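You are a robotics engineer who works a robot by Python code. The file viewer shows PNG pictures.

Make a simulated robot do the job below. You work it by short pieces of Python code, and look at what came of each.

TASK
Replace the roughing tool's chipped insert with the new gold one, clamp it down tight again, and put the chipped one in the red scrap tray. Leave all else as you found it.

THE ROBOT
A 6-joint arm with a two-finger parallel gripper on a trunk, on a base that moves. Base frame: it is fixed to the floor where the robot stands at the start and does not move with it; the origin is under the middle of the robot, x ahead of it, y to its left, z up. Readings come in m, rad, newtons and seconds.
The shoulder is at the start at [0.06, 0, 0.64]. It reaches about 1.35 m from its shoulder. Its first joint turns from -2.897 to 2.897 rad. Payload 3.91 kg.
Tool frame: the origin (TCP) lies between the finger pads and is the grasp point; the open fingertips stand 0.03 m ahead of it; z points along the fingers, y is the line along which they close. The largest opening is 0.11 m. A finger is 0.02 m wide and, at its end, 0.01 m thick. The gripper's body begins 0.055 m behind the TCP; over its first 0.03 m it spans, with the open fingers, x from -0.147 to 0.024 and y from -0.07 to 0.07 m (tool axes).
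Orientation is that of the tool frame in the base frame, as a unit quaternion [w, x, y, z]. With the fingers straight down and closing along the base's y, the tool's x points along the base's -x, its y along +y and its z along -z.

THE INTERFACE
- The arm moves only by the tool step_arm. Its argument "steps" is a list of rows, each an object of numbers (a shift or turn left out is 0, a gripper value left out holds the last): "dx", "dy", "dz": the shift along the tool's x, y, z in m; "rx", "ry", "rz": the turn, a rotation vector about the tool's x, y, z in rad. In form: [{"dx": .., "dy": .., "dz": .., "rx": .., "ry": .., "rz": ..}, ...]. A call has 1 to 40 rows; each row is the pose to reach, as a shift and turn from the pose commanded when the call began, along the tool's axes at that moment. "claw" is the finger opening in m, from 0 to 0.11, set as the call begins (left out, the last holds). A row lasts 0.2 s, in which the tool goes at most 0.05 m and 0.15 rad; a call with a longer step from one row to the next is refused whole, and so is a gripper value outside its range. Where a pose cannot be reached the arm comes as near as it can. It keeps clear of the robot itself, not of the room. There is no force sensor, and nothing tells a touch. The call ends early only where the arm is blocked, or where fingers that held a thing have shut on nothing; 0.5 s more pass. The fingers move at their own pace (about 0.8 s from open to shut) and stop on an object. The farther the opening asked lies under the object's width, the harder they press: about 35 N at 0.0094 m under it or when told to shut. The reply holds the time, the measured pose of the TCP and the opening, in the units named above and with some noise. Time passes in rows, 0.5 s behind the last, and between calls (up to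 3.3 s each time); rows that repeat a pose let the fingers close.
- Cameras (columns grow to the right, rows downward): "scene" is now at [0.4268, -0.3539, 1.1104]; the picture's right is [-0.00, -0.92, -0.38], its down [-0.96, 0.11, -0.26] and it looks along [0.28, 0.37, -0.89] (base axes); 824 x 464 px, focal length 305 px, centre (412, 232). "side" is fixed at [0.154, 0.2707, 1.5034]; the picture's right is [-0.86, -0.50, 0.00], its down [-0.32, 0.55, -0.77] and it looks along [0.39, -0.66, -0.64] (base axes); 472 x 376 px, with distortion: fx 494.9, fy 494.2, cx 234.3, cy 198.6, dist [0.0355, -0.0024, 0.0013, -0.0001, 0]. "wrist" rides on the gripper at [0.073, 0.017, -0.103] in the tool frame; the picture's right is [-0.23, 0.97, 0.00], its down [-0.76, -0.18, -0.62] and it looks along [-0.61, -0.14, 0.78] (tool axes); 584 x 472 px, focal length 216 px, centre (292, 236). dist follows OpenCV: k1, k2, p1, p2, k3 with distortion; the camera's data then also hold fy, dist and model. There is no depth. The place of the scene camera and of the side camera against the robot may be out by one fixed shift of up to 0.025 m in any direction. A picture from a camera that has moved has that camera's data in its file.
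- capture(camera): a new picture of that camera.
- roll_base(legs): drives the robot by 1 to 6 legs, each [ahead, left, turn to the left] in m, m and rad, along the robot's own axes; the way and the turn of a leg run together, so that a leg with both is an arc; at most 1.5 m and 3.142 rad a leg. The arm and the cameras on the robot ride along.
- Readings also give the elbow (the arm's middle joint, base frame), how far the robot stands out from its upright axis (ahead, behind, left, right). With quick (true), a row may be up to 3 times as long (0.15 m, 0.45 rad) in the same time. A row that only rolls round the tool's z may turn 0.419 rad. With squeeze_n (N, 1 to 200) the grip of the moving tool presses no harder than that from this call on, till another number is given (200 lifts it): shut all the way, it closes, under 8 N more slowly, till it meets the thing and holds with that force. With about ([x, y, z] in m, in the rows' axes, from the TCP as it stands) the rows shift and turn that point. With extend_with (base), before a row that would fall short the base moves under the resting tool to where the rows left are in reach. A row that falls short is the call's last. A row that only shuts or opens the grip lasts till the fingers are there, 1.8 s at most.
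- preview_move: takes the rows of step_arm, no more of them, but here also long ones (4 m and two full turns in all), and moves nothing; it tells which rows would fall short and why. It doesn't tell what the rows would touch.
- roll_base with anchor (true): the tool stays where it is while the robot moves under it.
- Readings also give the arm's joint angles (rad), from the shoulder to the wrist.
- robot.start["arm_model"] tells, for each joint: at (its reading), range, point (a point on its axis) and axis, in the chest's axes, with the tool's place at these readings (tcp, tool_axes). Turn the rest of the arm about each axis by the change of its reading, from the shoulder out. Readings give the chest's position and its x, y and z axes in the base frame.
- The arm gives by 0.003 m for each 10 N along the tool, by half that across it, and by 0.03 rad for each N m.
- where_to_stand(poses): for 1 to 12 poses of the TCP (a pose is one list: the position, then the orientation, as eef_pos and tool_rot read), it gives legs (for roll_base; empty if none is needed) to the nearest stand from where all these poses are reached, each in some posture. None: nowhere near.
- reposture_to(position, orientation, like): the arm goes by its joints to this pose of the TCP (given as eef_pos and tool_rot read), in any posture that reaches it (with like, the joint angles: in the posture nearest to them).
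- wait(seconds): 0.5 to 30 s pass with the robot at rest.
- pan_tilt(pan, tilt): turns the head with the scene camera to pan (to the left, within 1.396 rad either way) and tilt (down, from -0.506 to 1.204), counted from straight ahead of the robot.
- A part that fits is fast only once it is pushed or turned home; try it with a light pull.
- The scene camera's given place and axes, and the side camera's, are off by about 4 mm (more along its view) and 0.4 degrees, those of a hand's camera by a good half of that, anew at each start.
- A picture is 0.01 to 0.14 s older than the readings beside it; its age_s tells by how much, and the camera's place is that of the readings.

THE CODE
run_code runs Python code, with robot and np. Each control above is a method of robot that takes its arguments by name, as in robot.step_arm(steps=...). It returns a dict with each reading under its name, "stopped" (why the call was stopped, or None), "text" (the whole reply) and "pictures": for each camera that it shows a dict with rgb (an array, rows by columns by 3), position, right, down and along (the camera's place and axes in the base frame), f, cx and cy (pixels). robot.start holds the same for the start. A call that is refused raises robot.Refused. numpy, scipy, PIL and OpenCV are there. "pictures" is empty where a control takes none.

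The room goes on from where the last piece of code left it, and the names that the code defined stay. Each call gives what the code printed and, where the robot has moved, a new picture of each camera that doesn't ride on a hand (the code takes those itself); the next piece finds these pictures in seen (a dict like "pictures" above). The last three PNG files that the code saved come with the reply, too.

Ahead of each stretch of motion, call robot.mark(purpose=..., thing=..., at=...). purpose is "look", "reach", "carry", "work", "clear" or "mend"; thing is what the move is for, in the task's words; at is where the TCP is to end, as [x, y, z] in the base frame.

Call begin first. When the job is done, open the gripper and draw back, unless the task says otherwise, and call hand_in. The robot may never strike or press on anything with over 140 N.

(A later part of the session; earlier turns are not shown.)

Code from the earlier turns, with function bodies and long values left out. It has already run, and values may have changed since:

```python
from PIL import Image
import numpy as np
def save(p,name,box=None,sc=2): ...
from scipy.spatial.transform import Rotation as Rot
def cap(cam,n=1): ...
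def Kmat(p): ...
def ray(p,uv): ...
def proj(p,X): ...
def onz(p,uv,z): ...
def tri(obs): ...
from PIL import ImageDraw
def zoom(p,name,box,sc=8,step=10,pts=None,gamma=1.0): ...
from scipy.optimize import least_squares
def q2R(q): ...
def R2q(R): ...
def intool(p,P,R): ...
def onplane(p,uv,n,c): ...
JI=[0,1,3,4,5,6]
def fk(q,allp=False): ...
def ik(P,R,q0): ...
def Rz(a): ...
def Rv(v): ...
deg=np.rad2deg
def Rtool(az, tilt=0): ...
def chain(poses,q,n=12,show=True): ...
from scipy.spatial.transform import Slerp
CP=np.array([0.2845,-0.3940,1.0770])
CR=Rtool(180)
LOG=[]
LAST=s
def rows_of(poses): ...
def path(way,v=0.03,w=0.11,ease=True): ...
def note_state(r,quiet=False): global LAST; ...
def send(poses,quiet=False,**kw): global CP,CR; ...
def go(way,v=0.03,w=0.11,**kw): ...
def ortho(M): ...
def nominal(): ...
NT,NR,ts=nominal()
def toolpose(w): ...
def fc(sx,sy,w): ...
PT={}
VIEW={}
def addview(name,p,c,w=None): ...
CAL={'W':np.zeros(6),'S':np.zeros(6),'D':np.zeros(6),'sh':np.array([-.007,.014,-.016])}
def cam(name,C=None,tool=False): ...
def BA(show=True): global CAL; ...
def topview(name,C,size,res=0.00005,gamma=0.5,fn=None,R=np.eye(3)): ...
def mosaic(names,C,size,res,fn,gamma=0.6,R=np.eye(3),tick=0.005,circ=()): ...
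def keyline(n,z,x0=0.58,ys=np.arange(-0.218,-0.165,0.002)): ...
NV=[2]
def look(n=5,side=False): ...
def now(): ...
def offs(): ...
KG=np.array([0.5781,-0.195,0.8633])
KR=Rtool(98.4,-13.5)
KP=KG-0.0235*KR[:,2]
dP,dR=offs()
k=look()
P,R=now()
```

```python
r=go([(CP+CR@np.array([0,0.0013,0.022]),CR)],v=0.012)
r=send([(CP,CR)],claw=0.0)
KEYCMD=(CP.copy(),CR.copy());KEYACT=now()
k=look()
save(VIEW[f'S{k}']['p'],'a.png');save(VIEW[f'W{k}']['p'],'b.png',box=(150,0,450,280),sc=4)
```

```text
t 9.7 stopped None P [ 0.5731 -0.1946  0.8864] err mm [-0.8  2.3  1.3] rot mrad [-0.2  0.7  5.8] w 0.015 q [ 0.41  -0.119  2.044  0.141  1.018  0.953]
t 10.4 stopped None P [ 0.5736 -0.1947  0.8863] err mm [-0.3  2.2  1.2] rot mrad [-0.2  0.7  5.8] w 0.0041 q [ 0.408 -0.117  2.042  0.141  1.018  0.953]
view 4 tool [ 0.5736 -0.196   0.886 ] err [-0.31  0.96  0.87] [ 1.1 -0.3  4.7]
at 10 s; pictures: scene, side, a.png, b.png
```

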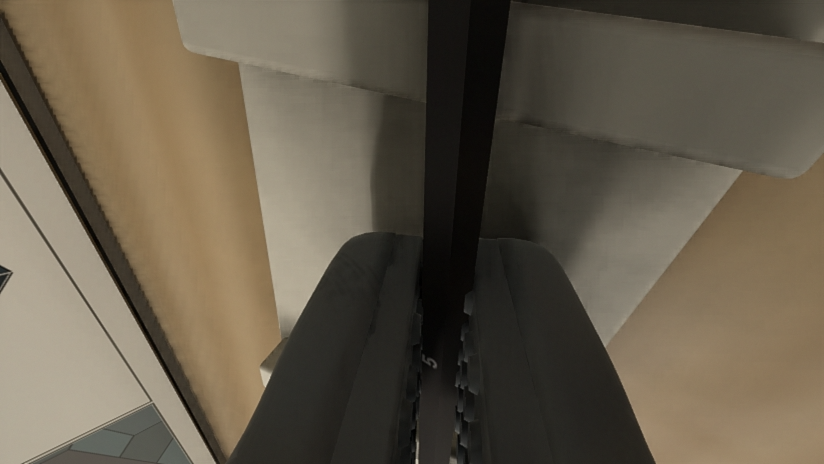

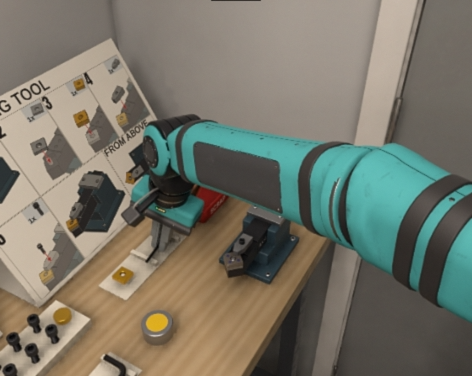

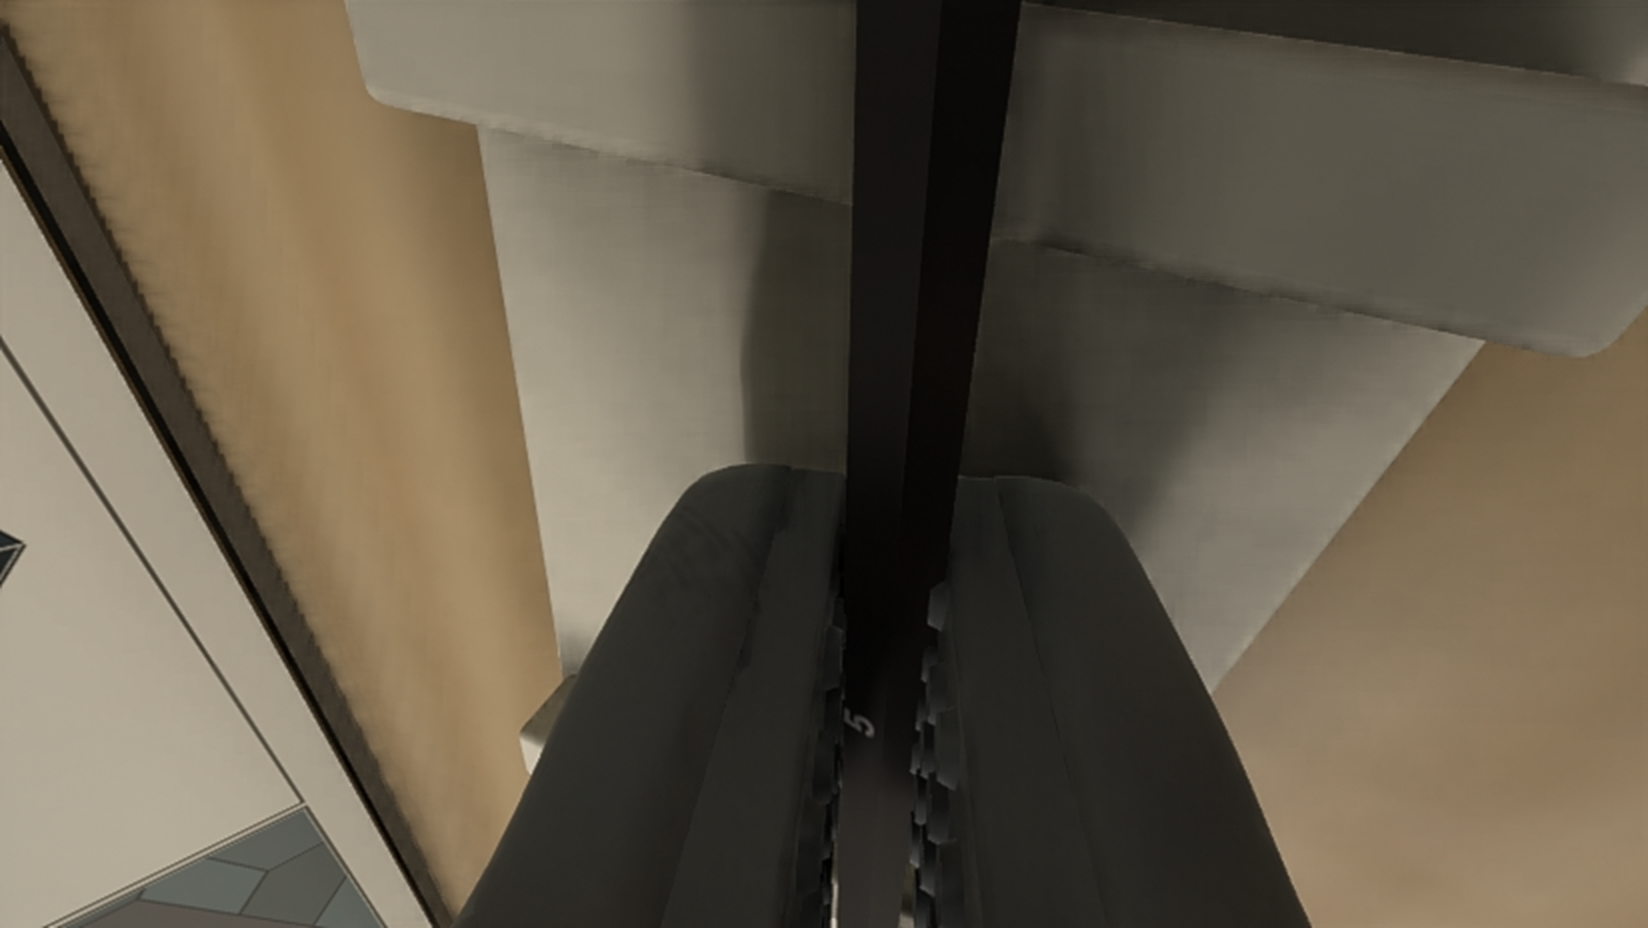

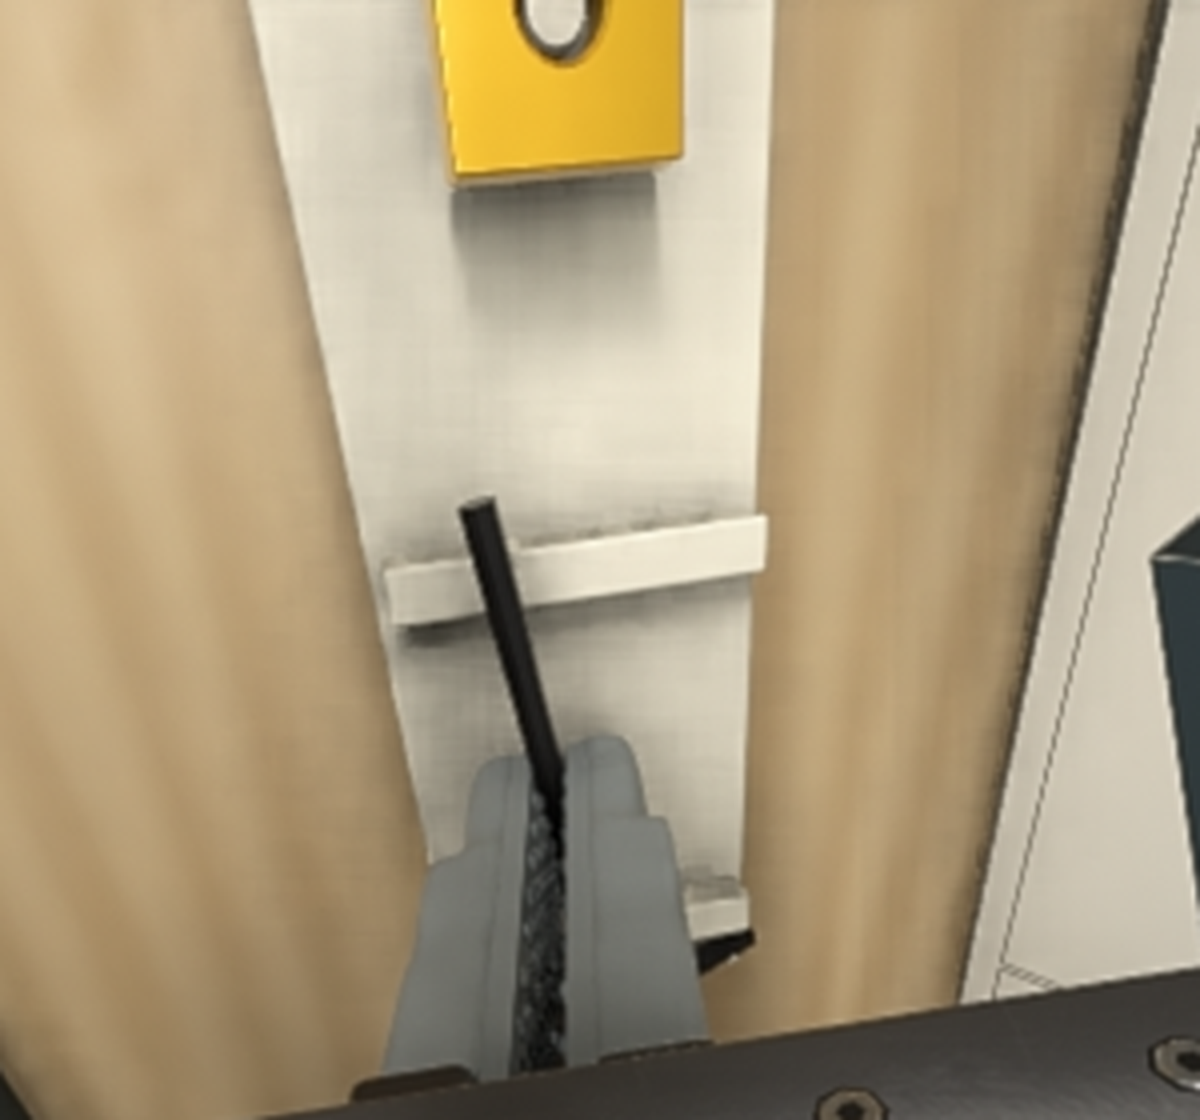

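```python
P,R=KEYACT
print('tip',R.T@(PT['tip']-P),'end',R.T@(PT['keyend']-P),'five',tri([(cam('S4',tool=True),(429.5,361))])[0] if 0 else '')
print(onplane(cam('S4',tool=True),(429.5,361),(1,0,0),(R.T@(PT['five']-P))[0]),R.T@(PT['five']-P))
KT=R.T@(PT['tip']-P)
KB=np.array([KT[0],0,0.0228]);KS=(KT-KB)/np.linalg.norm(KT-KB);print(KT-KB,deg(np.arctan2(KS[1],KS[2])))
def keypose(tip,az,KT_=None,KS_=None):
    KT_=KT if KT_ is None else KT_;sdir=KS if KS_ is None else KS_
    u=np.array([1.,0,0]);u=u-sdir*(u@sdir);u/=np.linalg.norm(u)
    R=Rtool(az)@np.column_stack([u,np.cross(sdir,u),sdir]).T
    return np.array(tip)-R@KT_,R
SC=PT['screw'].copy()
_=chain([keypose(SC,a) for a in(115,120,125,130,150,180,210,240,250,260,270)],LOG[-1]['q'])
```

```text
tip [-0.0439  0.0293  0.0396] end [ 0.048  -0.0002  0.0224] five 
[0.0009 0.0011 0.0203] [0.0009 0.001  0.0199]
[0.     0.0293 0.0168] 60.17658975202404
[ 0.4199 -0.163   0.9808] z [-0.7863 -0.3666 -0.4973] q [ 0.17 -0.08  2.01 -0.6   2.08  0.92] False wrist [ 0.58 -0.09  1.08]
[ 0.4157 -0.1633  0.9808] z [-0.7513 -0.4338 -0.4973] q [ 0.14 -0.1   2.04 -0.65  2.05  0.86] False wrist [ 0.57 -0.07  1.08]
[ 0.4115 -0.1639  0.9808] z [-0.7107 -0.4976 -0.4973] q [ 0.12 -0.12  2.06 -0.7   2.01  0.81] False wrist [ 0.56 -0.06  1.08]
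[ 0.4074 -0.1648  0.9808] z [-0.6646 -0.5577 -0.4973] q [ 0.1  -0.15  2.08 -0.74  1.97  0.75] True wrist [ 0.54 -0.05  1.08]
[ 0.3924 -0.1721  0.9808] z [-0.4338 -0.7513 -0.4973] q [ 0.04 -0.26  2.18 -0.9   1.78  0.55] True wrist [ 0.48 -0.02  1.08]
[ 0.3766 -0.1914  0.9808] z [-0.     -0.8676 -0.4973] q [ 0.04 -0.46  2.32 -1.08  1.4   0.23] True wrist [ 0.38 -0.01  1.08]
[ 0.3726 -0.216   0.9808] z [ 0.4338 -0.7513 -0.4973] q [ 0.27 -0.63  2.4  -1.03  0.79 -0.25] True wrist [ 0.28 -0.06  1.08]
[ 0.3814 -0.2393  0.9808] z [ 0.7513 -0.4338 -0.4973] q [ 0.73 -0.65  2.41  0.5   0.38 -2.14] True wrist [ 0.23 -0.15  1.08]
[ 0.3869 -0.2457  0.9808] z [ 0.8152 -0.2967 -0.4973] q [ 0.86 -0.61  2.39  0.91  0.56 -2.67] True wrist [ 0.22 -0.18  1.08]
[ 0.3934 -0.251   0.9808] z [ 0.8544 -0.1507 -0.4973] q [ 0.95 -0.55  2.37  1.07  0.76 -2.94] True wrist [ 0.22 -0.22  1.08]
[ 0.4007 -0.2551  0.9808] z [ 0.8676 -0.     -0.4973] q [ 1.   -0.49  2.33  1.12  0.95 -3.11] False wrist [ 0.22 -0.26  1.08]
at 10 s; pictures: none, as the robot has not moved
```

```python
Ph,Rh=keypose(SC+[0,0,0.010],180)
dP,dR=offs()
mid=Slerp([0,1],Rot.from_matrix([CR,Rh]))
robot.mark(purpose='carry',thing='hex key',at=keypose(SC,180)[0].tolist())
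r=go([(CP+[0,0,0.025],CR),((0.53,-0.194,0.975),mid(0.3).as_matrix()),((0.41,-0.192,1.015),mid(0.85).as_matrix()),(Ph-dP,dR.T@Rh)])
robot.mark(purpose='look',thing='clamp screw',at=CP.tolist())
r=robot.pan_tilt(pan=0.094,tilt=0.25);note_state(r);print(r['head pan, tilt'])
k=look()
save(VIEW[f'S{k}']['p'],'a.png');save(VIEW[f'W{k}']['p'],'b.png',box=(230,100,450,280),sc=5)
```

```text
t 15.3 stopped None P [ 0.3762 -0.1913  0.9919] err mm [-0.7  1.1  1.9] rot mrad [ 4.2 -3.3 -0.5] w 0.0041 q [ 0.044 -0.464  2.293 -1.068  1.41   0.208]
t 16.5 stopped None P [ 0.3761 -0.1913  0.9917] err mm [-0.8  1.1  1.7] rot mrad [-3.   0.2 -2.5] w 0.0041 q [ 0.04  -0.464  2.297 -1.077  1.414  0.213]
[0.094, 0.251]
view 5 tool [ 0.375  -0.1911  0.9911] err [-1.88  1.24  1.16] [-4.9  0.9 -3.3]
at 16 s; pictures: scene, side, a.png, b.png
```

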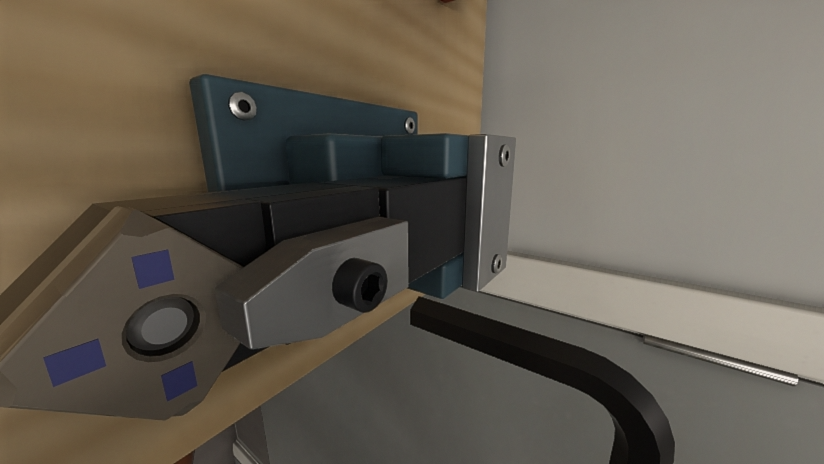

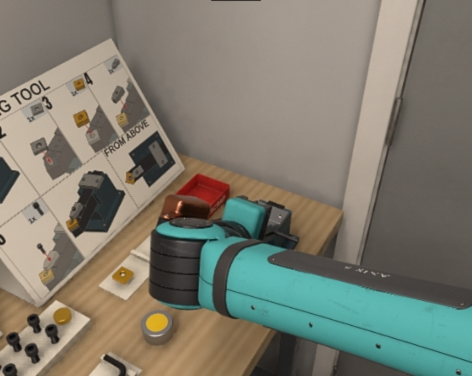

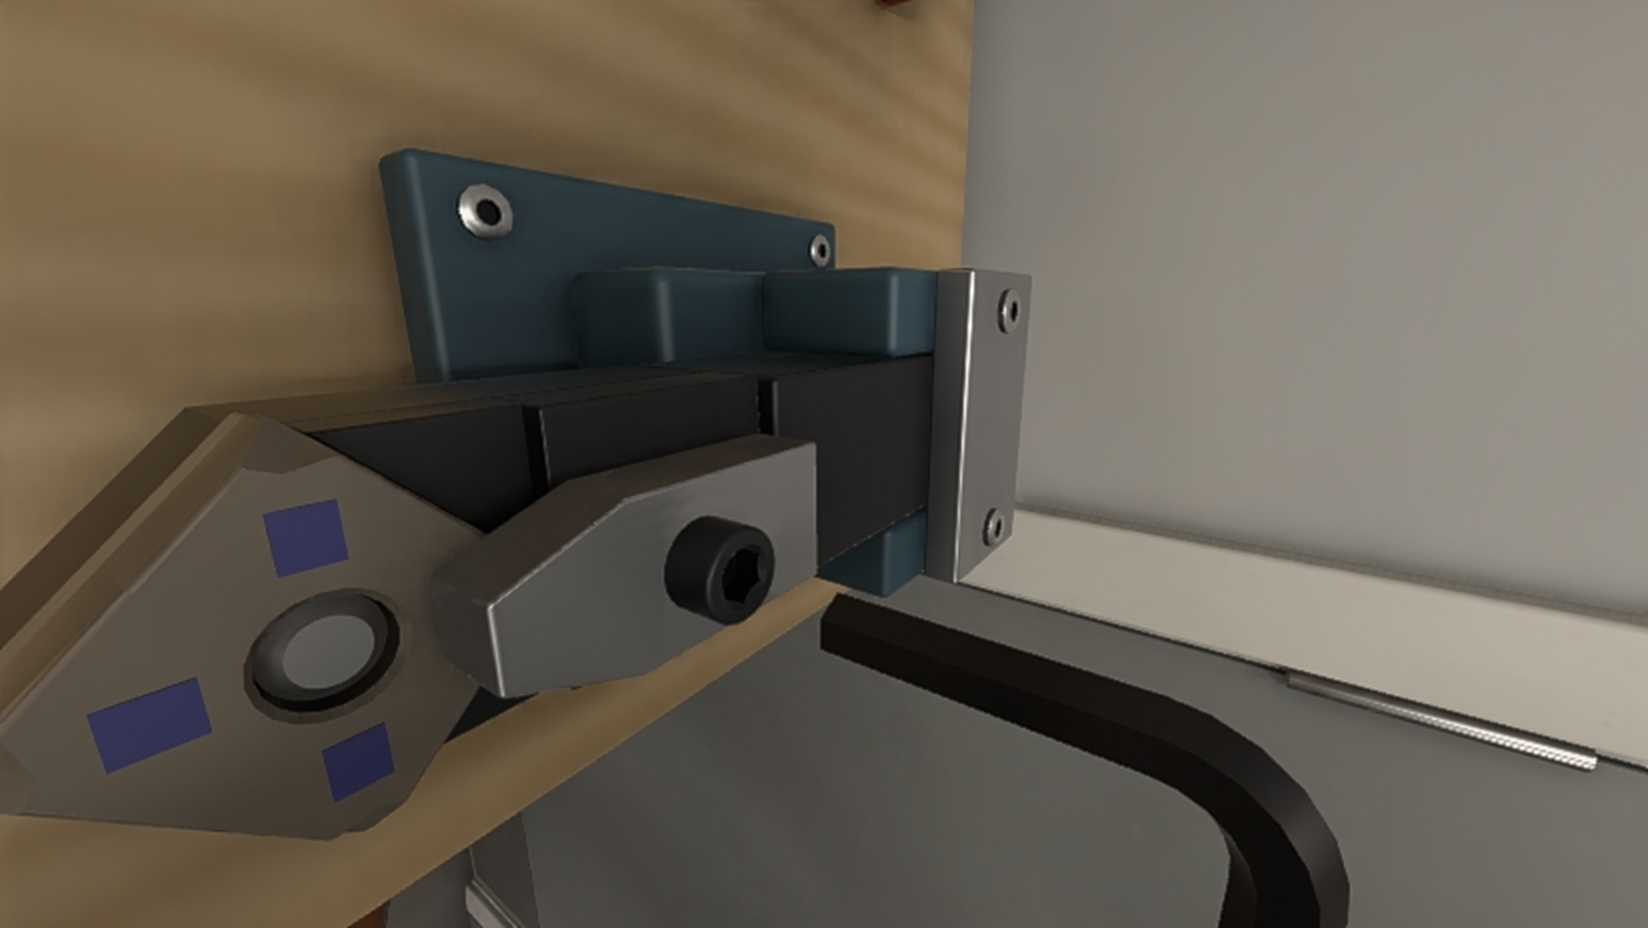

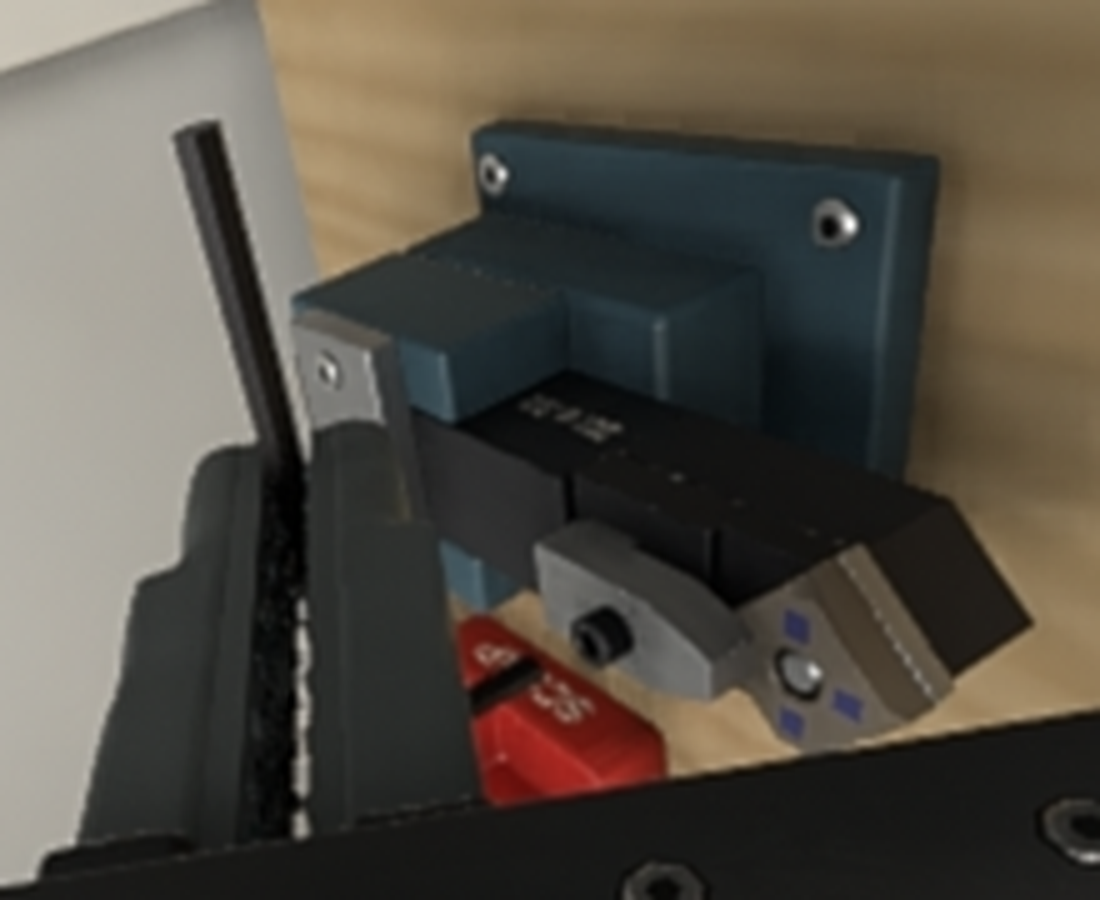

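```python
VIEW['S5']['obs'].update(pf=(153.3,268.5),pt=(75.9,361.8),pn=(179.8,380.4),pin=(164.3,325.7),screw=(370.3,287.2),crf=(407.3,221.2),bfl=(244.3,105.7),bfr=(410.7,124.7),tpf=(506.3,154.7),tpn=(498.3,263.2),nof=(245.3,301.8),non=(250.8,347.8))
VIEW['S2']['obs'].update(nof=(577.6,239.25),non=(595.4,244.5))
VIEW['W5']['obs'].update(bnl=(395.7,144.5),tpn=(294.5,173.9),pn=(388.9,224.7),pt=(399.1,240.5),pf=(387.9,243.9),pin=(389.7,233.7),screw=(347.5,228.5),crn=(336.5,208.5))
for n in('S5','W5'):
    print(n,{k:(proj(cam(n),PT[k])-uv).round(1).tolist() for k,uv in VIEW[n]['obs'].items() if k in PT})
BA()
def circle(C,r,R=np.eye(3),n=40): return [np.array(C)+r*(np.cos(a)*R[:,0]+np.sin(a)*R[:,1]) for a in np.linspace(0,2*np.pi,n+1)]
def overlay(name,lines,box,sc,fn=None,gamma=0.5,tool=False):
    q=cam(name,tool=tool);a=(255*(q['rgb']/255.)**gamma).astype(np.uint8)
    im=Image.fromarray(a).crop(box);im=im.resize((im.width*sc,im.height*sc),Image.BICUBIC);d=ImageDraw.Draw(im)
    for L in lines: d.line([tuple((proj(q,X)-box[:2]+0.5)*sc) for X in L],fill=(0,255,0))
    st=10 if sc>4 else 50
    for u in range((box[0]+st-1)//st*st,box[2],st): x=(u-box[0]+.5)*sc;d.line([(x,0),(x,8)],fill=(255,255,0));d.text((x+2,8),str(u),fill=(255,255,0))
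    for v in range((box[1]+st-1)//st*st,box[3],st): y=(v-box[1]+.5)*sc;d.line([(0,y),(8,y)],fill=(255,255,0));d.text((10,y-5),str(v),fill=(255,255,0))
    if fn: im.save(fn)
    return im
def keylines(name,KT,KS,r=0.00285):
    v=VIEW[name];u=np.array([1.,0,0]);u-=KS*(u@KS);u/=np.linalg.norm(u);M=v['R']@np.column_stack([u,np.cross(KS,u),KS]);T=v['P']+v['R']@KT
    h=circle(T,r,M,6);return [h]+[[x,x-0.024*M[:,2]] for x in h[:6]]
SC=PT['screw'].copy()
sl=[circle(SC,0.005),circle(SC-[0,0,0.006],0.005),circle(SC,0.0031,n=6)]
overlay('S5',sl+keylines('S5',KT,KS),(320,245,600,405),5,'a.png')
overlay('W5',sl+keylines('W5',KT,KS),(315,210,365,250),20,'b.png')
```

```text
S5 {'pf': [5.2, -0.2], 'pt': [6.2, -1.6], 'pn': [3.0, -1.3], 'pin': [3.9, -0.7], 'screw': [0.7, 1.1], 'crf': [-0.8, 0.0], 'bfl': [1.8, 1.0], 'bfr': [1.4, 1.2], 'tpf': [-2.8, 0.4], 'tpn': [-3.7, 0.4]}
W5 {'bnl': [1.2, 1.0], 'tpn': [2.0, 0.4], 'pn': [1.0, 1.0], 'pt': [1.0, 1.1], 'pf': [0.8, 1.1], 'pin': [0.5, 1.6], 'screw': [0.9, 0.6], 'crn': [1.1, 0.2]}
W [ 1.6  1.8  2.5  3.4 -2.7  1.3] +- [0.3 0.3 0.4 1.3 1.1 1.3]
S [ 1.4 -0.9  7.9  0.4 -9.2 -1.2] +- [0.2 0.2 0.2 0.6 1.  0.9]
D [-4.6 -0.5  1.  -0.1  4.   1.1] +- [3.7 2.7 2.5 3.4 4.4 2.5]
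sh [ -9.3  11.5 -10.2] +- [0.3 0.2 0.3]
{'bfl': [0.4614, -0.2297, 0.8629], 'bfr': [0.4612, -0.3275, 0.8631], 'bnl': [0.3792, -0.2295, 0.8626], 'crf': [0.4292, -0.2316, 0.9305], 'crn': [0.4114, -0.2316, 0.9307], 'five': [0.5787, -0.1946, 0.8672], 'gold': [0.6058, 0.009, 0.8761], 'ins': [0.5855, -0.1042, 0.8688], 'keyend': [0.5712, -0.1481, 0.8642], 'mat_b': [0.6151, -0.0741, 0.8523], 'mat_c': [0.5561, -0.0733, 0.8508], 'mat_d': [0.5555, -0.2435, 0.8519], 'mat_e': [0.615, -0.2434, 0.8515], 'nof': [0.4243, -0.191, 0.9303], 'non': [0.4165, -0.1907, 0.9303], 'pf': [0.4298, -0.1836, 0.9207], 'pin': [0.4203, -0.1835, 0.9196], 'pn': [0.4109, -0.1836, 0.9208], 'pt': [0.4203, -0.174, 0.9208], 'r1fm': [0.6134, -0.1625, 0.8608], 'r1fp': [0.6134, -0.1553, 0.8606], 'r1nm': [0.5578, -0.1629, 0.861], 'r1np': [0.5579, -0.1553, 0.8609], 'r2fp': [0.6126, -0.2212, 0.8611], 'r2nm': [0.5578, -0.2288, 0.8598], 'r2np': [0.5576, -0.2211, 0.86], 'screw': [0.4203, -0.2116, 0.9363], 'tip': [0.617, -0.2343, 0.8544], 'tpf': [0.4445, -0.3011, 0.9308], 'tpn': [0.3963, -0.3011, 0.9307], 'yel': [0.4748, -0.0507, 0.8742]}
rms 1.6101691469790305 {('W0', 0): [2.0, -1.2], ('W0', 2): [3.2, 0.6], ('W0', 3): [-0.2, 1.4], ('S2', 0): [-1.1, 0.8], ('S2', 1): [2.4, 3.2], ('S2', 2): [-10.1, -1.0], ('S2', 3): [-9.9, 3.2], ('W2', 1): [2.2, -0.1], ('W3', 0): [-1.2, -0.2], ('W3', 1): [1.9, -1.1], ('S3', 0): [1.1, 1.4], ('S3', 1): [-9.2, 0.0]}
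at 16 s; pictures: a.png, b.png
```

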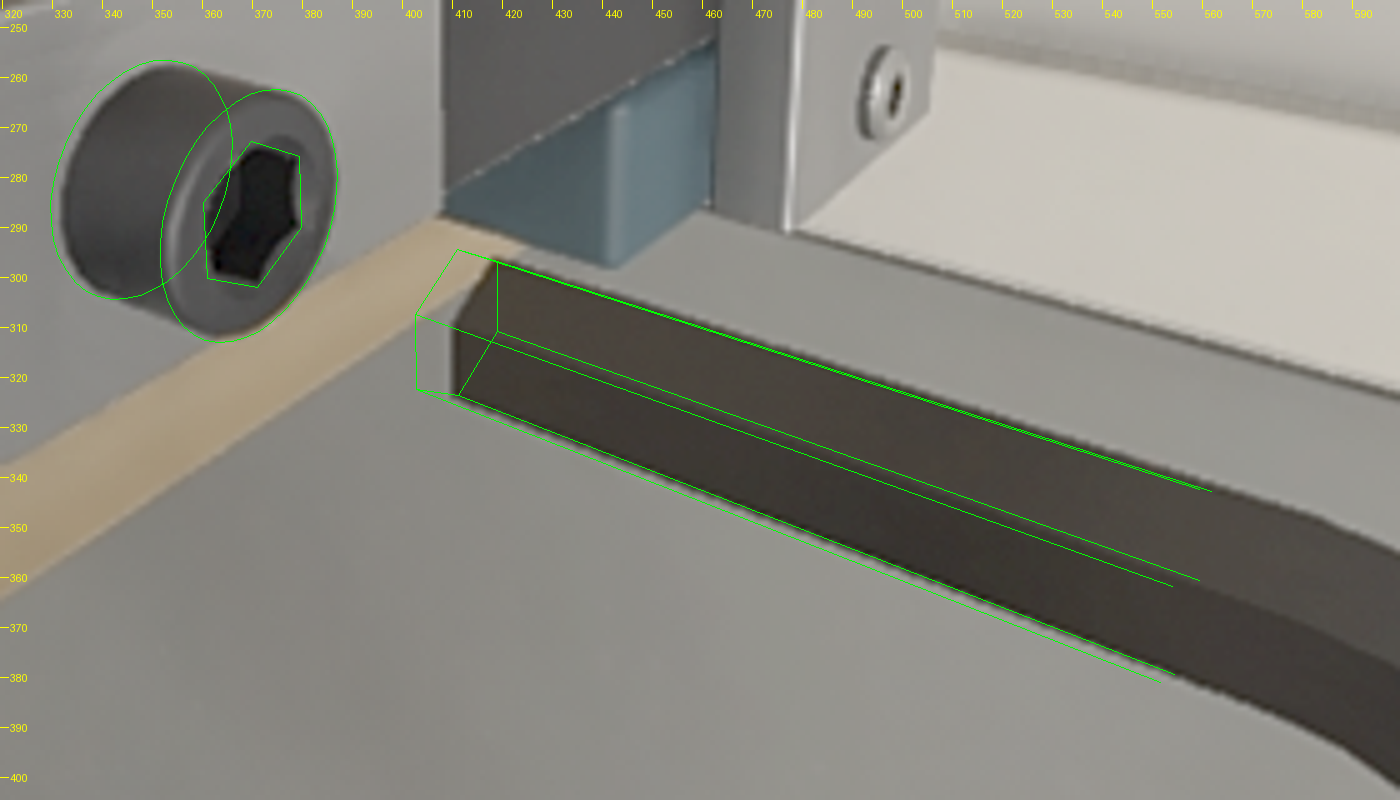

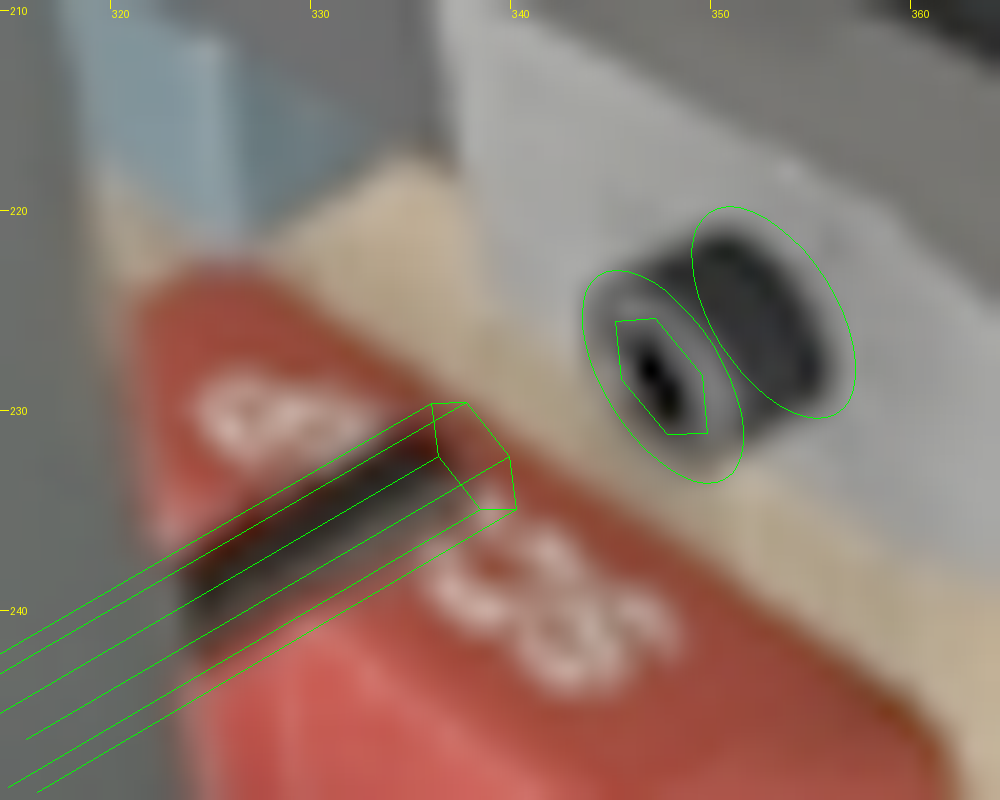

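```python
KT=KT-0.0013*KS+np.array([-0.0001,0,0])
P,R=now();print('tip-screw',(P+R@KT-SC)*1e3,'dir',R@KS,'u',R[:,0])
def goact(P1,R1,**kw):
    dP,dR=offs();return go([(P1-dP,dR.T@R1)],**kw)
robot.mark(purpose='carry',thing='hex key',at=keypose(SC-[0,0,0.003],180)[0].tolist())
r=goact(*keypose(SC+[0,0,0.0015],180),v=0.006)
k=look()
def showkey(k,boxS=(320,235,520,375),boxW=(315,210,365,250),az=0):
    v=VIEW[f'S{k}'];print('tip-screw',(v['P']+v['R']@KT-SC)*1e3,'dir',v['R']@KS,'az',deg(np.arctan2(v['R'][1,0],v['R'][0,0]))%360)
    sl=[circle(SC,0.005),circle(SC-[0,0,0.006],0.005)]
    overlay(f'S{k}',sl+keylines(f'S{k}',KT,KS),boxS,6,'a.png')
    overlay(f'W{k}',sl+keylines(f'W{k}',KT,KS),boxW,16,'b.png')
showkey(k)
```

```text
tip-screw [-1.423   0.068  11.0911] dir [-0.0011 -0.006  -1.    ] u [-1.      0.008   0.0011]
t 17.6 stopped None P [ 0.3769 -0.1925  0.9832] err mm [-1.2  0.6  2.8] rot mrad [-0.1  1.9 -1.6] w 0.0041 q [ 0.045 -0.461  2.307 -1.072  1.395  0.218]
view 6 tool [ 0.3777 -0.1904  0.9824] err [-0.38  2.7   1.94] [-1.3  2.  -2.9]
tip-screw [1.4552 1.6289 2.1594] dir [-0.0011  0.0036 -1.    ] az 180.02181858047715
at 18 s; pictures: scene, side, a.png, b.png
```

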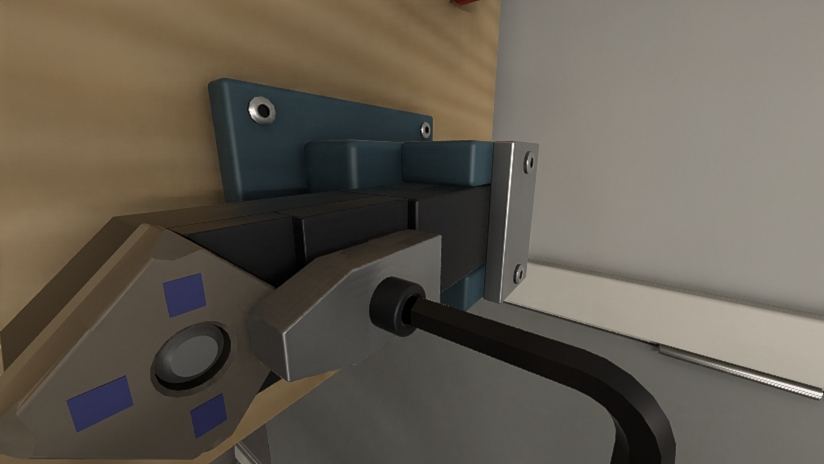

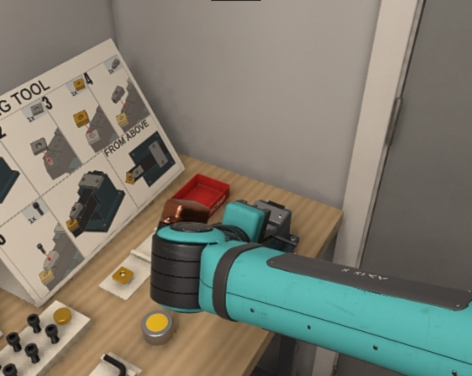

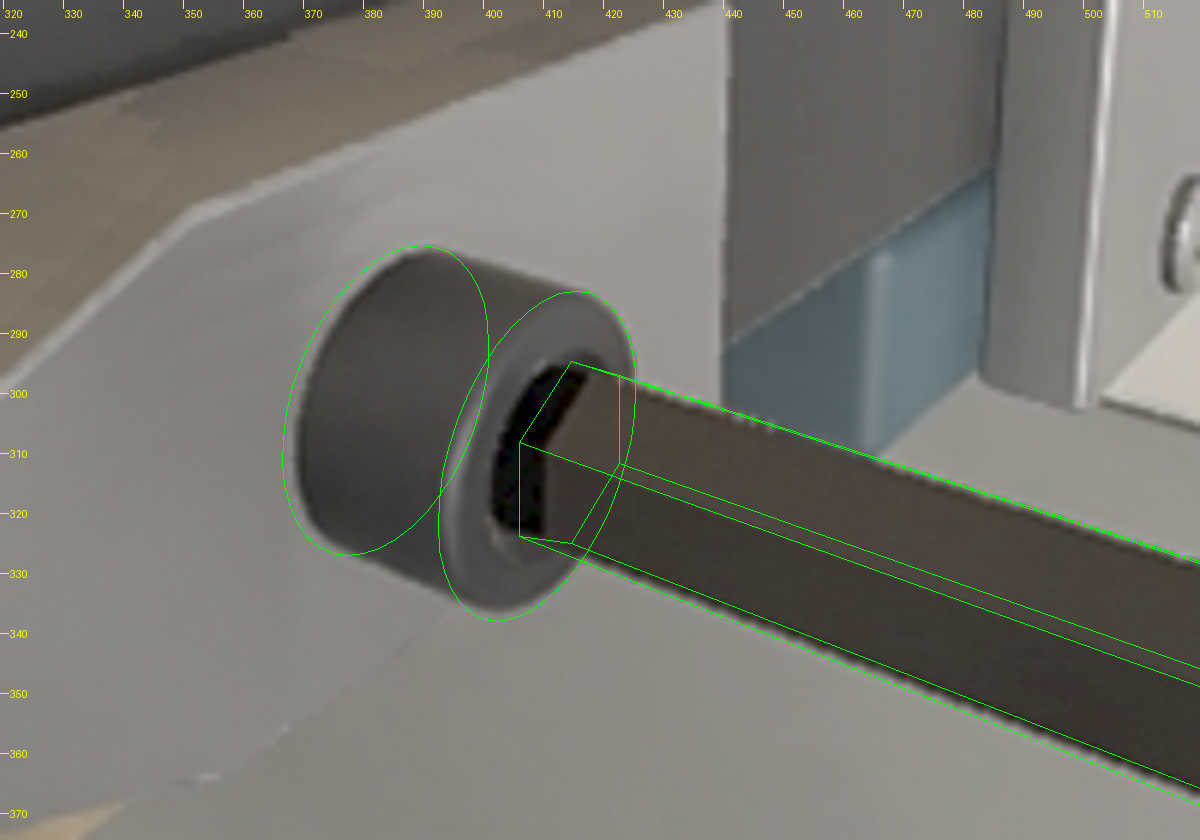

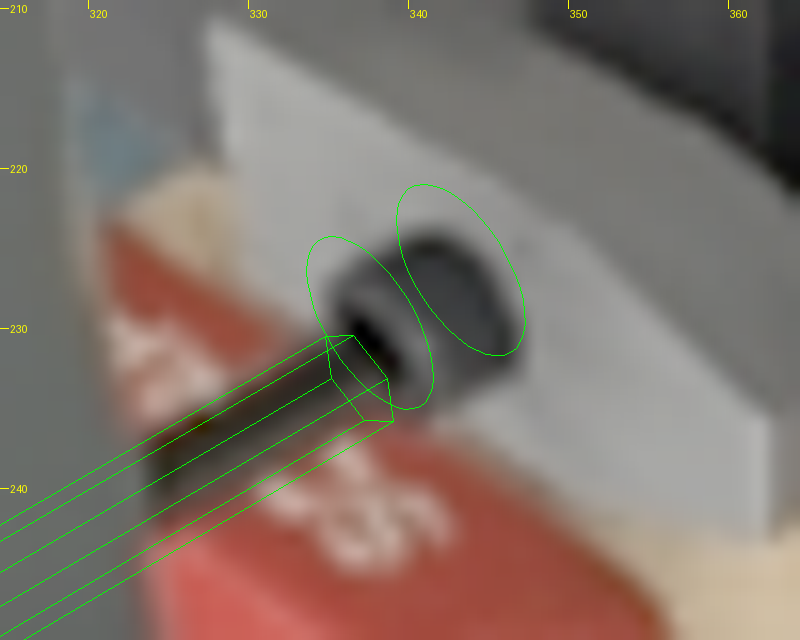

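```python
def pose_of(p): return np.array(p['position'],float),ortho(np.column_stack([p['right'],p['down'],p['along']]))
HK={'0':'h0','1':'h0','2':'h1','3':'h1','4':'h1','5':'h2','6':'h2'};HEAD='h2'
EEF={'0':LOG[0],'1':LOG[1],'2':LOG[2],'3':LOG[3],'4':LOG[5],'5':LOG[7],'6':LOG[8]}
HOBS={}
for k,h in HK.items():
    sp,sR=pose_of(VIEW['S'+k]['p'])
    for P,R in((VIEW['S'+k]['P'],VIEW['S'+k]['R']),(EEF[k]['P'],EEF[k]['R'])): HOBS.setdefault(h,[]).append((sR.T@(P-sp),sR.T@R))
    for c in 'SW':
        if c+k in VIEW: VIEW[c+k].update(sp=sp,sR=sR,h=h)
def hmean(h): return np.mean([t for t,_ in HOBS[h]],0),Rot.from_matrix([R for _,R in HOBS[h]]).mean().as_matrix()
H0={h:hmean(h) for h in HOBS}
for h in HOBS: print(h,np.array([(H0[h][1].T@(t-H0[h][0]))*1e3 for t,_ in HOBS[h]]).round(1).tolist())
for h in H0: CAL[h]=np.zeros(6)
def tool_from(sp,sR,h,C=None):
    c=(C or CAL)[h];t,Rh=H0[h];return sp+sR@(t+Rh@c[:3]),sR@Rh@Rv(c[3:])
def vpose(name,C=None):
    v=VIEW[name]
    return tool_from(v['sp'],v['sR'],v['h'],C) if 'sp' in v else (np.zeros(3),np.eye(3))
def cam(name,C=None,tool=False):
    C=C or CAL;v=VIEW[name];p=v['p'];q=dict(p);c=C[v['cam']];P,R=vpose(name,C)
    if v['cam']=='W': pos,M=P+R@NT,R@NR
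    else:
        if 'M' not in v: v['M']=pose_of(p)[1]
        pos,M=p['position']+C['sh'],v['M']
    q['position']=pos+M@c[:3];q['right'],q['down'],q['along']=(M@Rv(c[3:])).T
    if v['cam']!='D': q['cx']-=0.5;q['cy']-=0.5
    return intool(q,P,R) if tool else q
CAL['fing']=np.zeros(3)
def BA(show=True):
    global CAL
    names=sorted({k for v in VIEW.values() for k in v['obs']})
    names=[k for k in names if sum(k in v['obs'] for v in VIEW.values())>1]
    X0=[tri([(cam(n),v['obs'][k]) for n,v in VIEW.items() if k in v['obs']])[0] for k in names]
    ks=list(CAL);ix=np.cumsum([0]+[len(CAL[k]) for k in ks]);HM={h:hmean(h) for h in H0}
    def unpack(x): return {k:x[a:b] for k,a,b in zip(ks,ix,ix[1:])},dict(zip(names,x[ix[-1]:].reshape(-1,3)))
    def res(x,det=False):
        C,X=unpack(x);out=[];D={}
        for n,v in VIEW.items():
            if not(v['obs'] or v['tobs']): continue
            q=cam(n,C)
            for k,uv in v['obs'].items():
                if k in X:
                    e=proj(q,X[k])-uv;dist=np.linalg.norm(X[k]-q['position']);out.append(e/np.hypot(0.5,(0.0003 if k[0]=='r' else 0.0001)*q['f']/dist));D[n,k]=e
            if v['tobs']: qt=cam(n,C,True)
            for i,(Y,uv,sg) in enumerate(v['tobs']): e=proj(qt,Y+np.sign(Y)*C['fing'])-uv;out.append(e/sg);D[n,i]=e
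        for c in 'WSD':
            k=0.6 if c=='W' else 1;out.append(C[c][:3]/np.array([.004,.004,.007])/k);out.append(C[c][3:]/0.006/k)
        out.append(C['sh']/0.02);out.append(C['fing']/np.array([.0002,.0005,.0002]))
        for h in H0:
            n=np.sqrt(min(len(HOBS[h]),16));t,Rh=H0[h]
            out.append((t+Rh@C[h][:3]-HM[h][0])/0.001*n);out.append(Rot.from_matrix(HM[h][1].T@Rh@Rv(C[h][3:])).as_rotvec()/0.002*n)
        return D if det else np.concatenate(out)
    r=least_squares(res,np.concatenate([CAL[k] for k in ks]+[np.ravel(X0)]),x_scale=0.001,loss='soft_l1',max_nfev=25)
    CAL,X=unpack(r.x);PT.update(X);sd=unpack(np.sqrt(np.diag(np.linalg.inv(r.jac.T@r.jac))))[0]
    if show:
        for c in CAL: print(c,(CAL[c]*1e3).round(1),'+-',(sd[c]*1e3).round(1))
        print({k:v.round(4).tolist() for k,v in X.items()})
        D=res(r.x,True);print('rms',np.sqrt(np.mean([e@e for e in D.values()])),{k:e.round(1).tolist() for k,e in D.items() if np.linalg.norm(e)>1.1})
def now(): return tool_from(*pose_of(robot.capture(camera='scene')['pictures']['scene']),HEAD)
def note_state(r,quiet=False):
    global LAST
    LAST=r;w=robot.capture(camera='wrist')['pictures']['wrist'];sp,sR=pose_of(robot.capture(camera='scene')['pictures']['scene'])
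    e=dict(CP=CP.copy(),CR=CR.copy(),P=np.array(r['eef_pos']),R=q2R(r['tool_rot']),width=r['width'],q=np.array(r['joint angles'])[JI],sp=sp,sR=sR,h=HEAD,t=r['time_s'])
    for P,R in(toolpose(w),(e['P'],e['R'])): HOBS.setdefault(HEAD,[]).append((sR.T@(P-sp),sR.T@R))
    if HEAD not in H0: H0[HEAD]=hmean(HEAD);CAL[HEAD]=np.zeros(6)
    LOG.append(e);P,R=tool_from(sp,sR,HEAD)
    if not quiet: print('t',r['time_s'],'stopped',r['stopped'],'P',P,'err mm',((P-CP)*1e3).round(2),'(eef',((e['P']-CP)*1e3).round(1),') rot mrad',(Rot.from_matrix(R@CR.T).as_rotvec()*1e3).round(1),'w',r['width'],'q',e['q'],'head',r['head pan, tilt'])
    return e
def look(n=5,side=False):
    NV[0]+=1;k=NV[0];w=cap('wrist',n);sc=cap('scene',n);sp,sR=pose_of(sc)
    addview(f'W{k}',w,'W',w);addview(f'S{k}',sc,'S',w)
    for c in 'SW': VIEW[f'{c}{k}'].update(sp=sp,sR=sR,h=HEAD)
    if side: addview(f'D{k}',cap('side',n),'D')
    print('view',k);return k
def keylines(name,KT,KS,r=0.00285):
    P,R=vpose(name);u=np.array([1.,0,0]);u-=KS*(u@KS);u/=np.linalg.norm(u);M=R@np.column_stack([u,np.cross(KS,u),KS]);T=P+R@KT
    h=circle(T,r,M,6);return [h]+[[x,x-0.024*M[:,2]] for x in h[:6]]
def showkey(k,boxS=(320,235,520,375),boxW=(315,210,365,250)):
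    P,R=vpose(f'S{k}');print('tip-screw',(P+R@KT-SC)*1e3,'dir',R@KS,'az',deg(np.arctan2(R[1,0],R[0,0]))%360)
    sl=[circle(SC,0.005),circle(SC-[0,0,0.0058],0.005)]
    overlay(f'S{k}',sl+keylines(f'S{k}',KT,KS),boxS,max(1,1200//(boxS[2]-boxS[0])),'a.png')
    overlay(f'W{k}',sl+keylines(f'W{k}',KT,KS),boxW,max(1,800//(boxW[2]-boxW[0])),'b.png')
import time;t0=time.time();BA();print(time.time()-t0)
SC=PT['screw'].copy()
for k in HK:
    P,R=vpose('S'+k);print(k,((P-EEF[k]['CP'])*1e3).round(2),(Rot.from_matrix(R@EEF[k]['CR'].T).as_rotvec()*1e3).round(1))
showkey(6)
```

```text
h0 [[0.7, 0.0, 0.0], [0.8, -0.2, -0.3], [-0.7, 0.0, 0.1], [-0.8, 0.1, 0.2]]
h1 [[-0.4, 0.0, -0.0], [-0.4, 0.1, 0.1], [-0.9, -0.1, -0.7], [0.6, 0.0, -0.2], [-0.1, -0.2, 0.6], [1.2, 0.1, 0.3]]
h2 [[0.5, 0.4, 0.3], [-0.6, -0.2, 0.1], [-0.4, 0.8, -0.9], [0.5, -1.0, 0.5]]
W [ 2.   1.9  2.5  5.  -1.2  0.5] +- [0.3 0.4 0.5 1.7 1.4 1.5]
S [ 1.5 -1.1  8.1 -0.1 -9.4 -1.4] +- [0.2 0.2 0.2 0.6 1.  0.9]
D [-4.4 -1.2  1.9 -0.9  3.5  0.2] +- [3.6 2.8 3.  3.5 4.3 2.5]
sh [-9.2 12.4 -9.8] +- [0.5 0.4 0.5]
h0 [-0.  -0.1  0.1  0.3  0.1  0.2] +- [0.4 0.4 0.5 1.  1.  1. ]
h1 [ 0.1 -0.2  0.  -0.1  0.2 -0.1] +- [0.4 0.4 0.4 0.8 0.8 0.8]
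h2 [-0.3 -0.2 -0.1 -0.  -0.1  0.1] +- [0.4 0.4 0.5 1.  1.  1. ]
fing [-0.2  0.8  0. ] +- [0.2 0.2 0.2]
{'bfl': [0.4615, -0.2289, 0.8635], 'bfr': [0.4613, -0.3268, 0.8634], 'bnl': [0.3795, -0.2287, 0.8631], 'crf': [0.4294, -0.2308, 0.931], 'crn': [0.4117, -0.2307, 0.9311], 'five': [0.579, -0.1934, 0.8669], 'gold': [0.6057, 0.0098, 0.8766], 'ins': [0.5856, -0.1033, 0.8691], 'keyend': [0.5714, -0.147, 0.8643], 'mat_b': [0.6151, -0.0733, 0.8526], 'mat_c': [0.5561, -0.0725, 0.8511], 'mat_d': [0.5557, -0.2425, 0.852], 'mat_e': [0.6154, -0.2423, 0.8513], 'nof': [0.4246, -0.1903, 0.9308], 'non': [0.4168, -0.19, 0.9308], 'pf': [0.4301, -0.1828, 0.9212], 'pin': [0.4205, -0.1828, 0.9202], 'pn': [0.4111, -0.1829, 0.9213], 'pt': [0.4206, -0.1733, 0.9213], 'r1fm': [0.6136, -0.1613, 0.8607], 'r1fp': [0.6136, -0.1541, 0.8605], 'r1nm': [0.558, -0.1617, 0.8607], 'r1np': [0.558, -0.1543, 0.8608], 'r2fp': [0.6129, -0.2202, 0.8611], 'r2nm': [0.5579, -0.2278, 0.86], 'r2np': [0.5578, -0.2203, 0.8601], 'screw': [0.4205, -0.2108, 0.9367], 'tip': [0.6174, -0.2332, 0.8541], 'tpf': [0.4447, -0.3002, 0.9312], 'tpn': [0.3966, -0.3003, 0.931], 'yel': [0.4749, -0.05, 0.8747]}
rms 0.5361759688932372 {('W0', 2): [1.3, 0.6], ('S2', 0): [-3.1, -0.3], ('S2', 2): [1.8, -1.5], ('S2', 3): [0.3, 1.2], ('S3', 'r2nm'): [0.3, 1.4]}
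3.3104095458984375
0 [1.01 0.31 0.34] [0.9 1.3 0.4]
1 [-0.3   1.85  1.41] [ 3.5 -1.1  4.7]
2 [-0.27  1.68  1.29] [ 4.  -0.6  5.3]
3 [-0.78  1.01  0.89] [ 1.1 -0.8  5.1]
4 [-0.51  1.16  1.39] [0.9 0.3 5.2]
5 [-1.09  1.23  1.8 ] [-3.6  0.2 -2.9]
6 [-0.46  1.5   2.34] [-0.9  2.  -2.3]
tip-screw [ 1.1127 -0.3062  2.1235] dir [-0.0011  0.004  -1.    ] az 180.05792412172323
at 18 s; pictures: a.png, b.png
```

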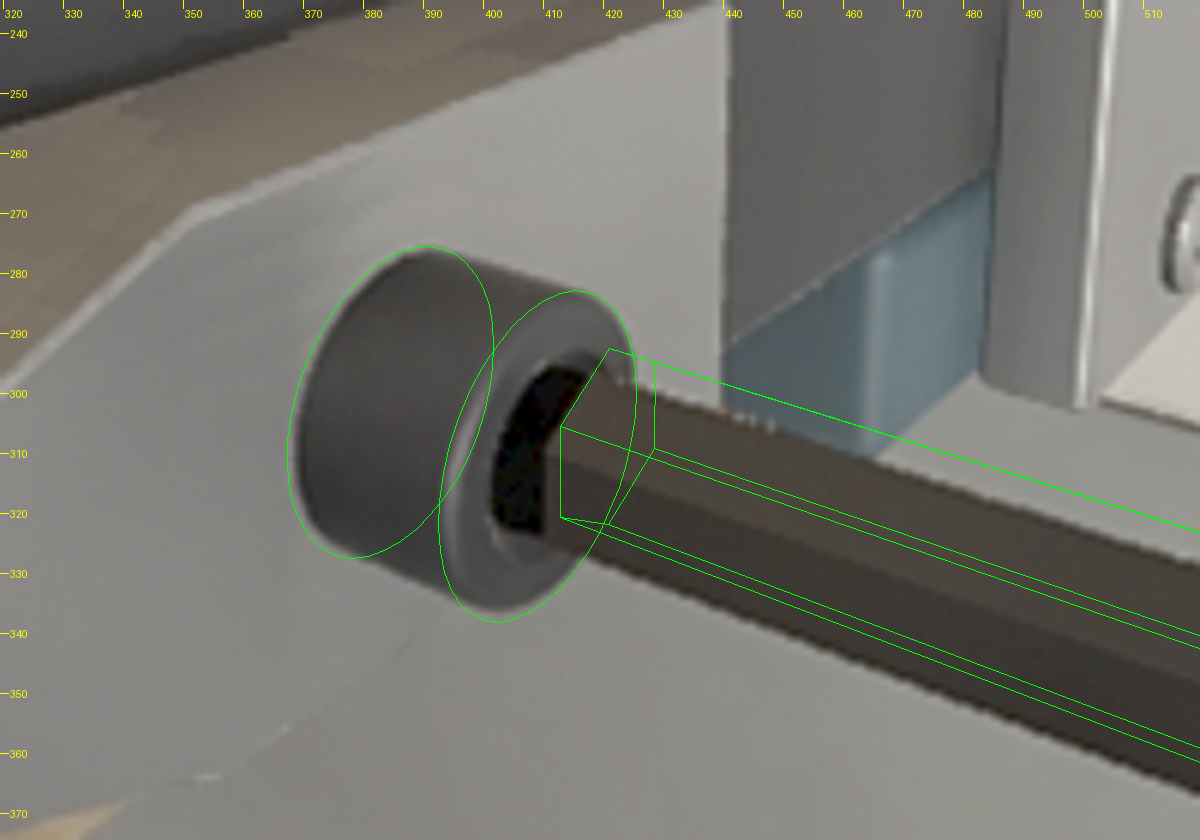

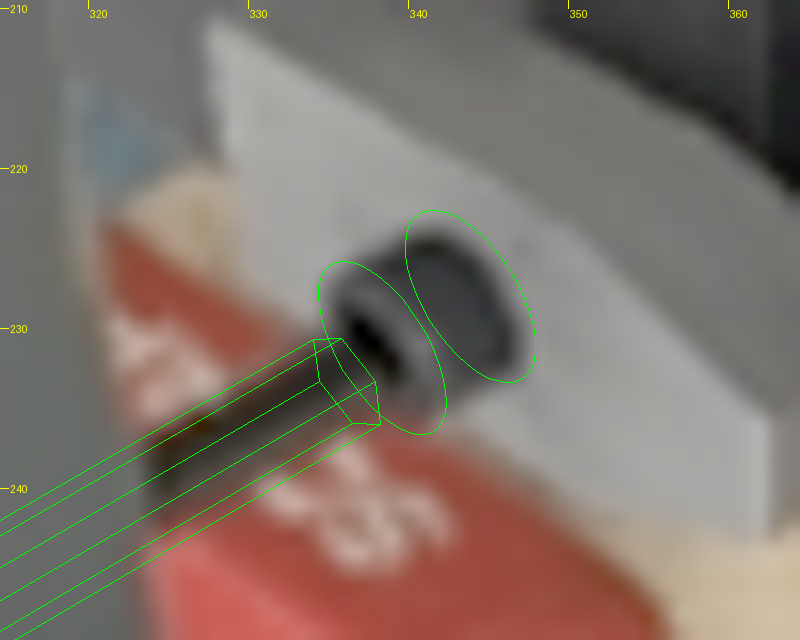

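```python
def ldist(a,b,p):
    d=b-a;return (d[0]*(p[1]-a[1])-d[1]*(p[0]-a[0]))/np.linalg.norm(d)
def fitkey(k,corners,up,lo,wc,r0=0.00277):
    qs,qw=cam(f'S{k}'),cam(f'W{k}');P,R=vpose(f'S{k}')
    h=keylines(f'S{k}',KT,KS)[0][:6];uv=np.array([proj(qs,x) for x in h]);off=np.mean(corners,0)
    idx=min([[(i+sg*j)%6 for j in range(len(corners))] for i in range(6) for sg in(1,-1)],key=lambda ii:np.sum((uv[ii]-uv[ii].mean(0)-(np.array(corners)-off))**2))
    def un(x):
        s_=Rv([x[3],0,0])@Rv(np.cross(KS,[1,0,0])*x[4])@KS;return x[:3],s_
    def res(x):
        T,s_=un(x);L=keylines(f'S{k}',T,s_,x[5]);o=[(proj(qs,L[0][i])-c)/0.6 for i,c in zip(idx,corners)]
        E=[(proj(qs,a),proj(qs,b)) for a,b in L[1:]]
        o.append([max(ldist(a,b,p) for a,b in E)/0.3 for p in up]);o.append([min(ldist(a,b,p) for a,b in E)/0.3 for p in lo])
        a,b=proj(qw,P+R@T),proj(qw,P+R@(T-0.02*s_));o.append([ldist(a,b,p)/0.3 for p in wc])
        o.append([x[3]/0.02,x[4]/0.02,(x[5]-r0)/0.0001]);return np.concatenate(o)
    r=least_squares(res,np.r_[KT,0,0,r0],x_scale=0.001);print(r.x,r.fun.round(1));return un(r.x)
KT,KS=fitkey(6,[(417.7,296.5),(410.3,308.7),(410,323.5)],[(519.5,328.3),(465,311.2)],[(519.5,366.9),(450,339.5)],[(324.5,240.2),(335,234.3)])
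showkey(6)
```

```text
[-0.0436  0.0287  0.0386  0.0003 -0.0002  0.0028] [ 0.6 -0.5 -0.7  0.5 -0.1  0.5 -0.8  0.6  0.4 -0.   0.3 -0.3  0.  -0.
  0. ]
tip-screw [0.6776 0.2906 1.894 ] dir [-0.0009  0.0037 -1.    ] az 180.05792412172323
at 18 s; pictures: a.png, b.png
```

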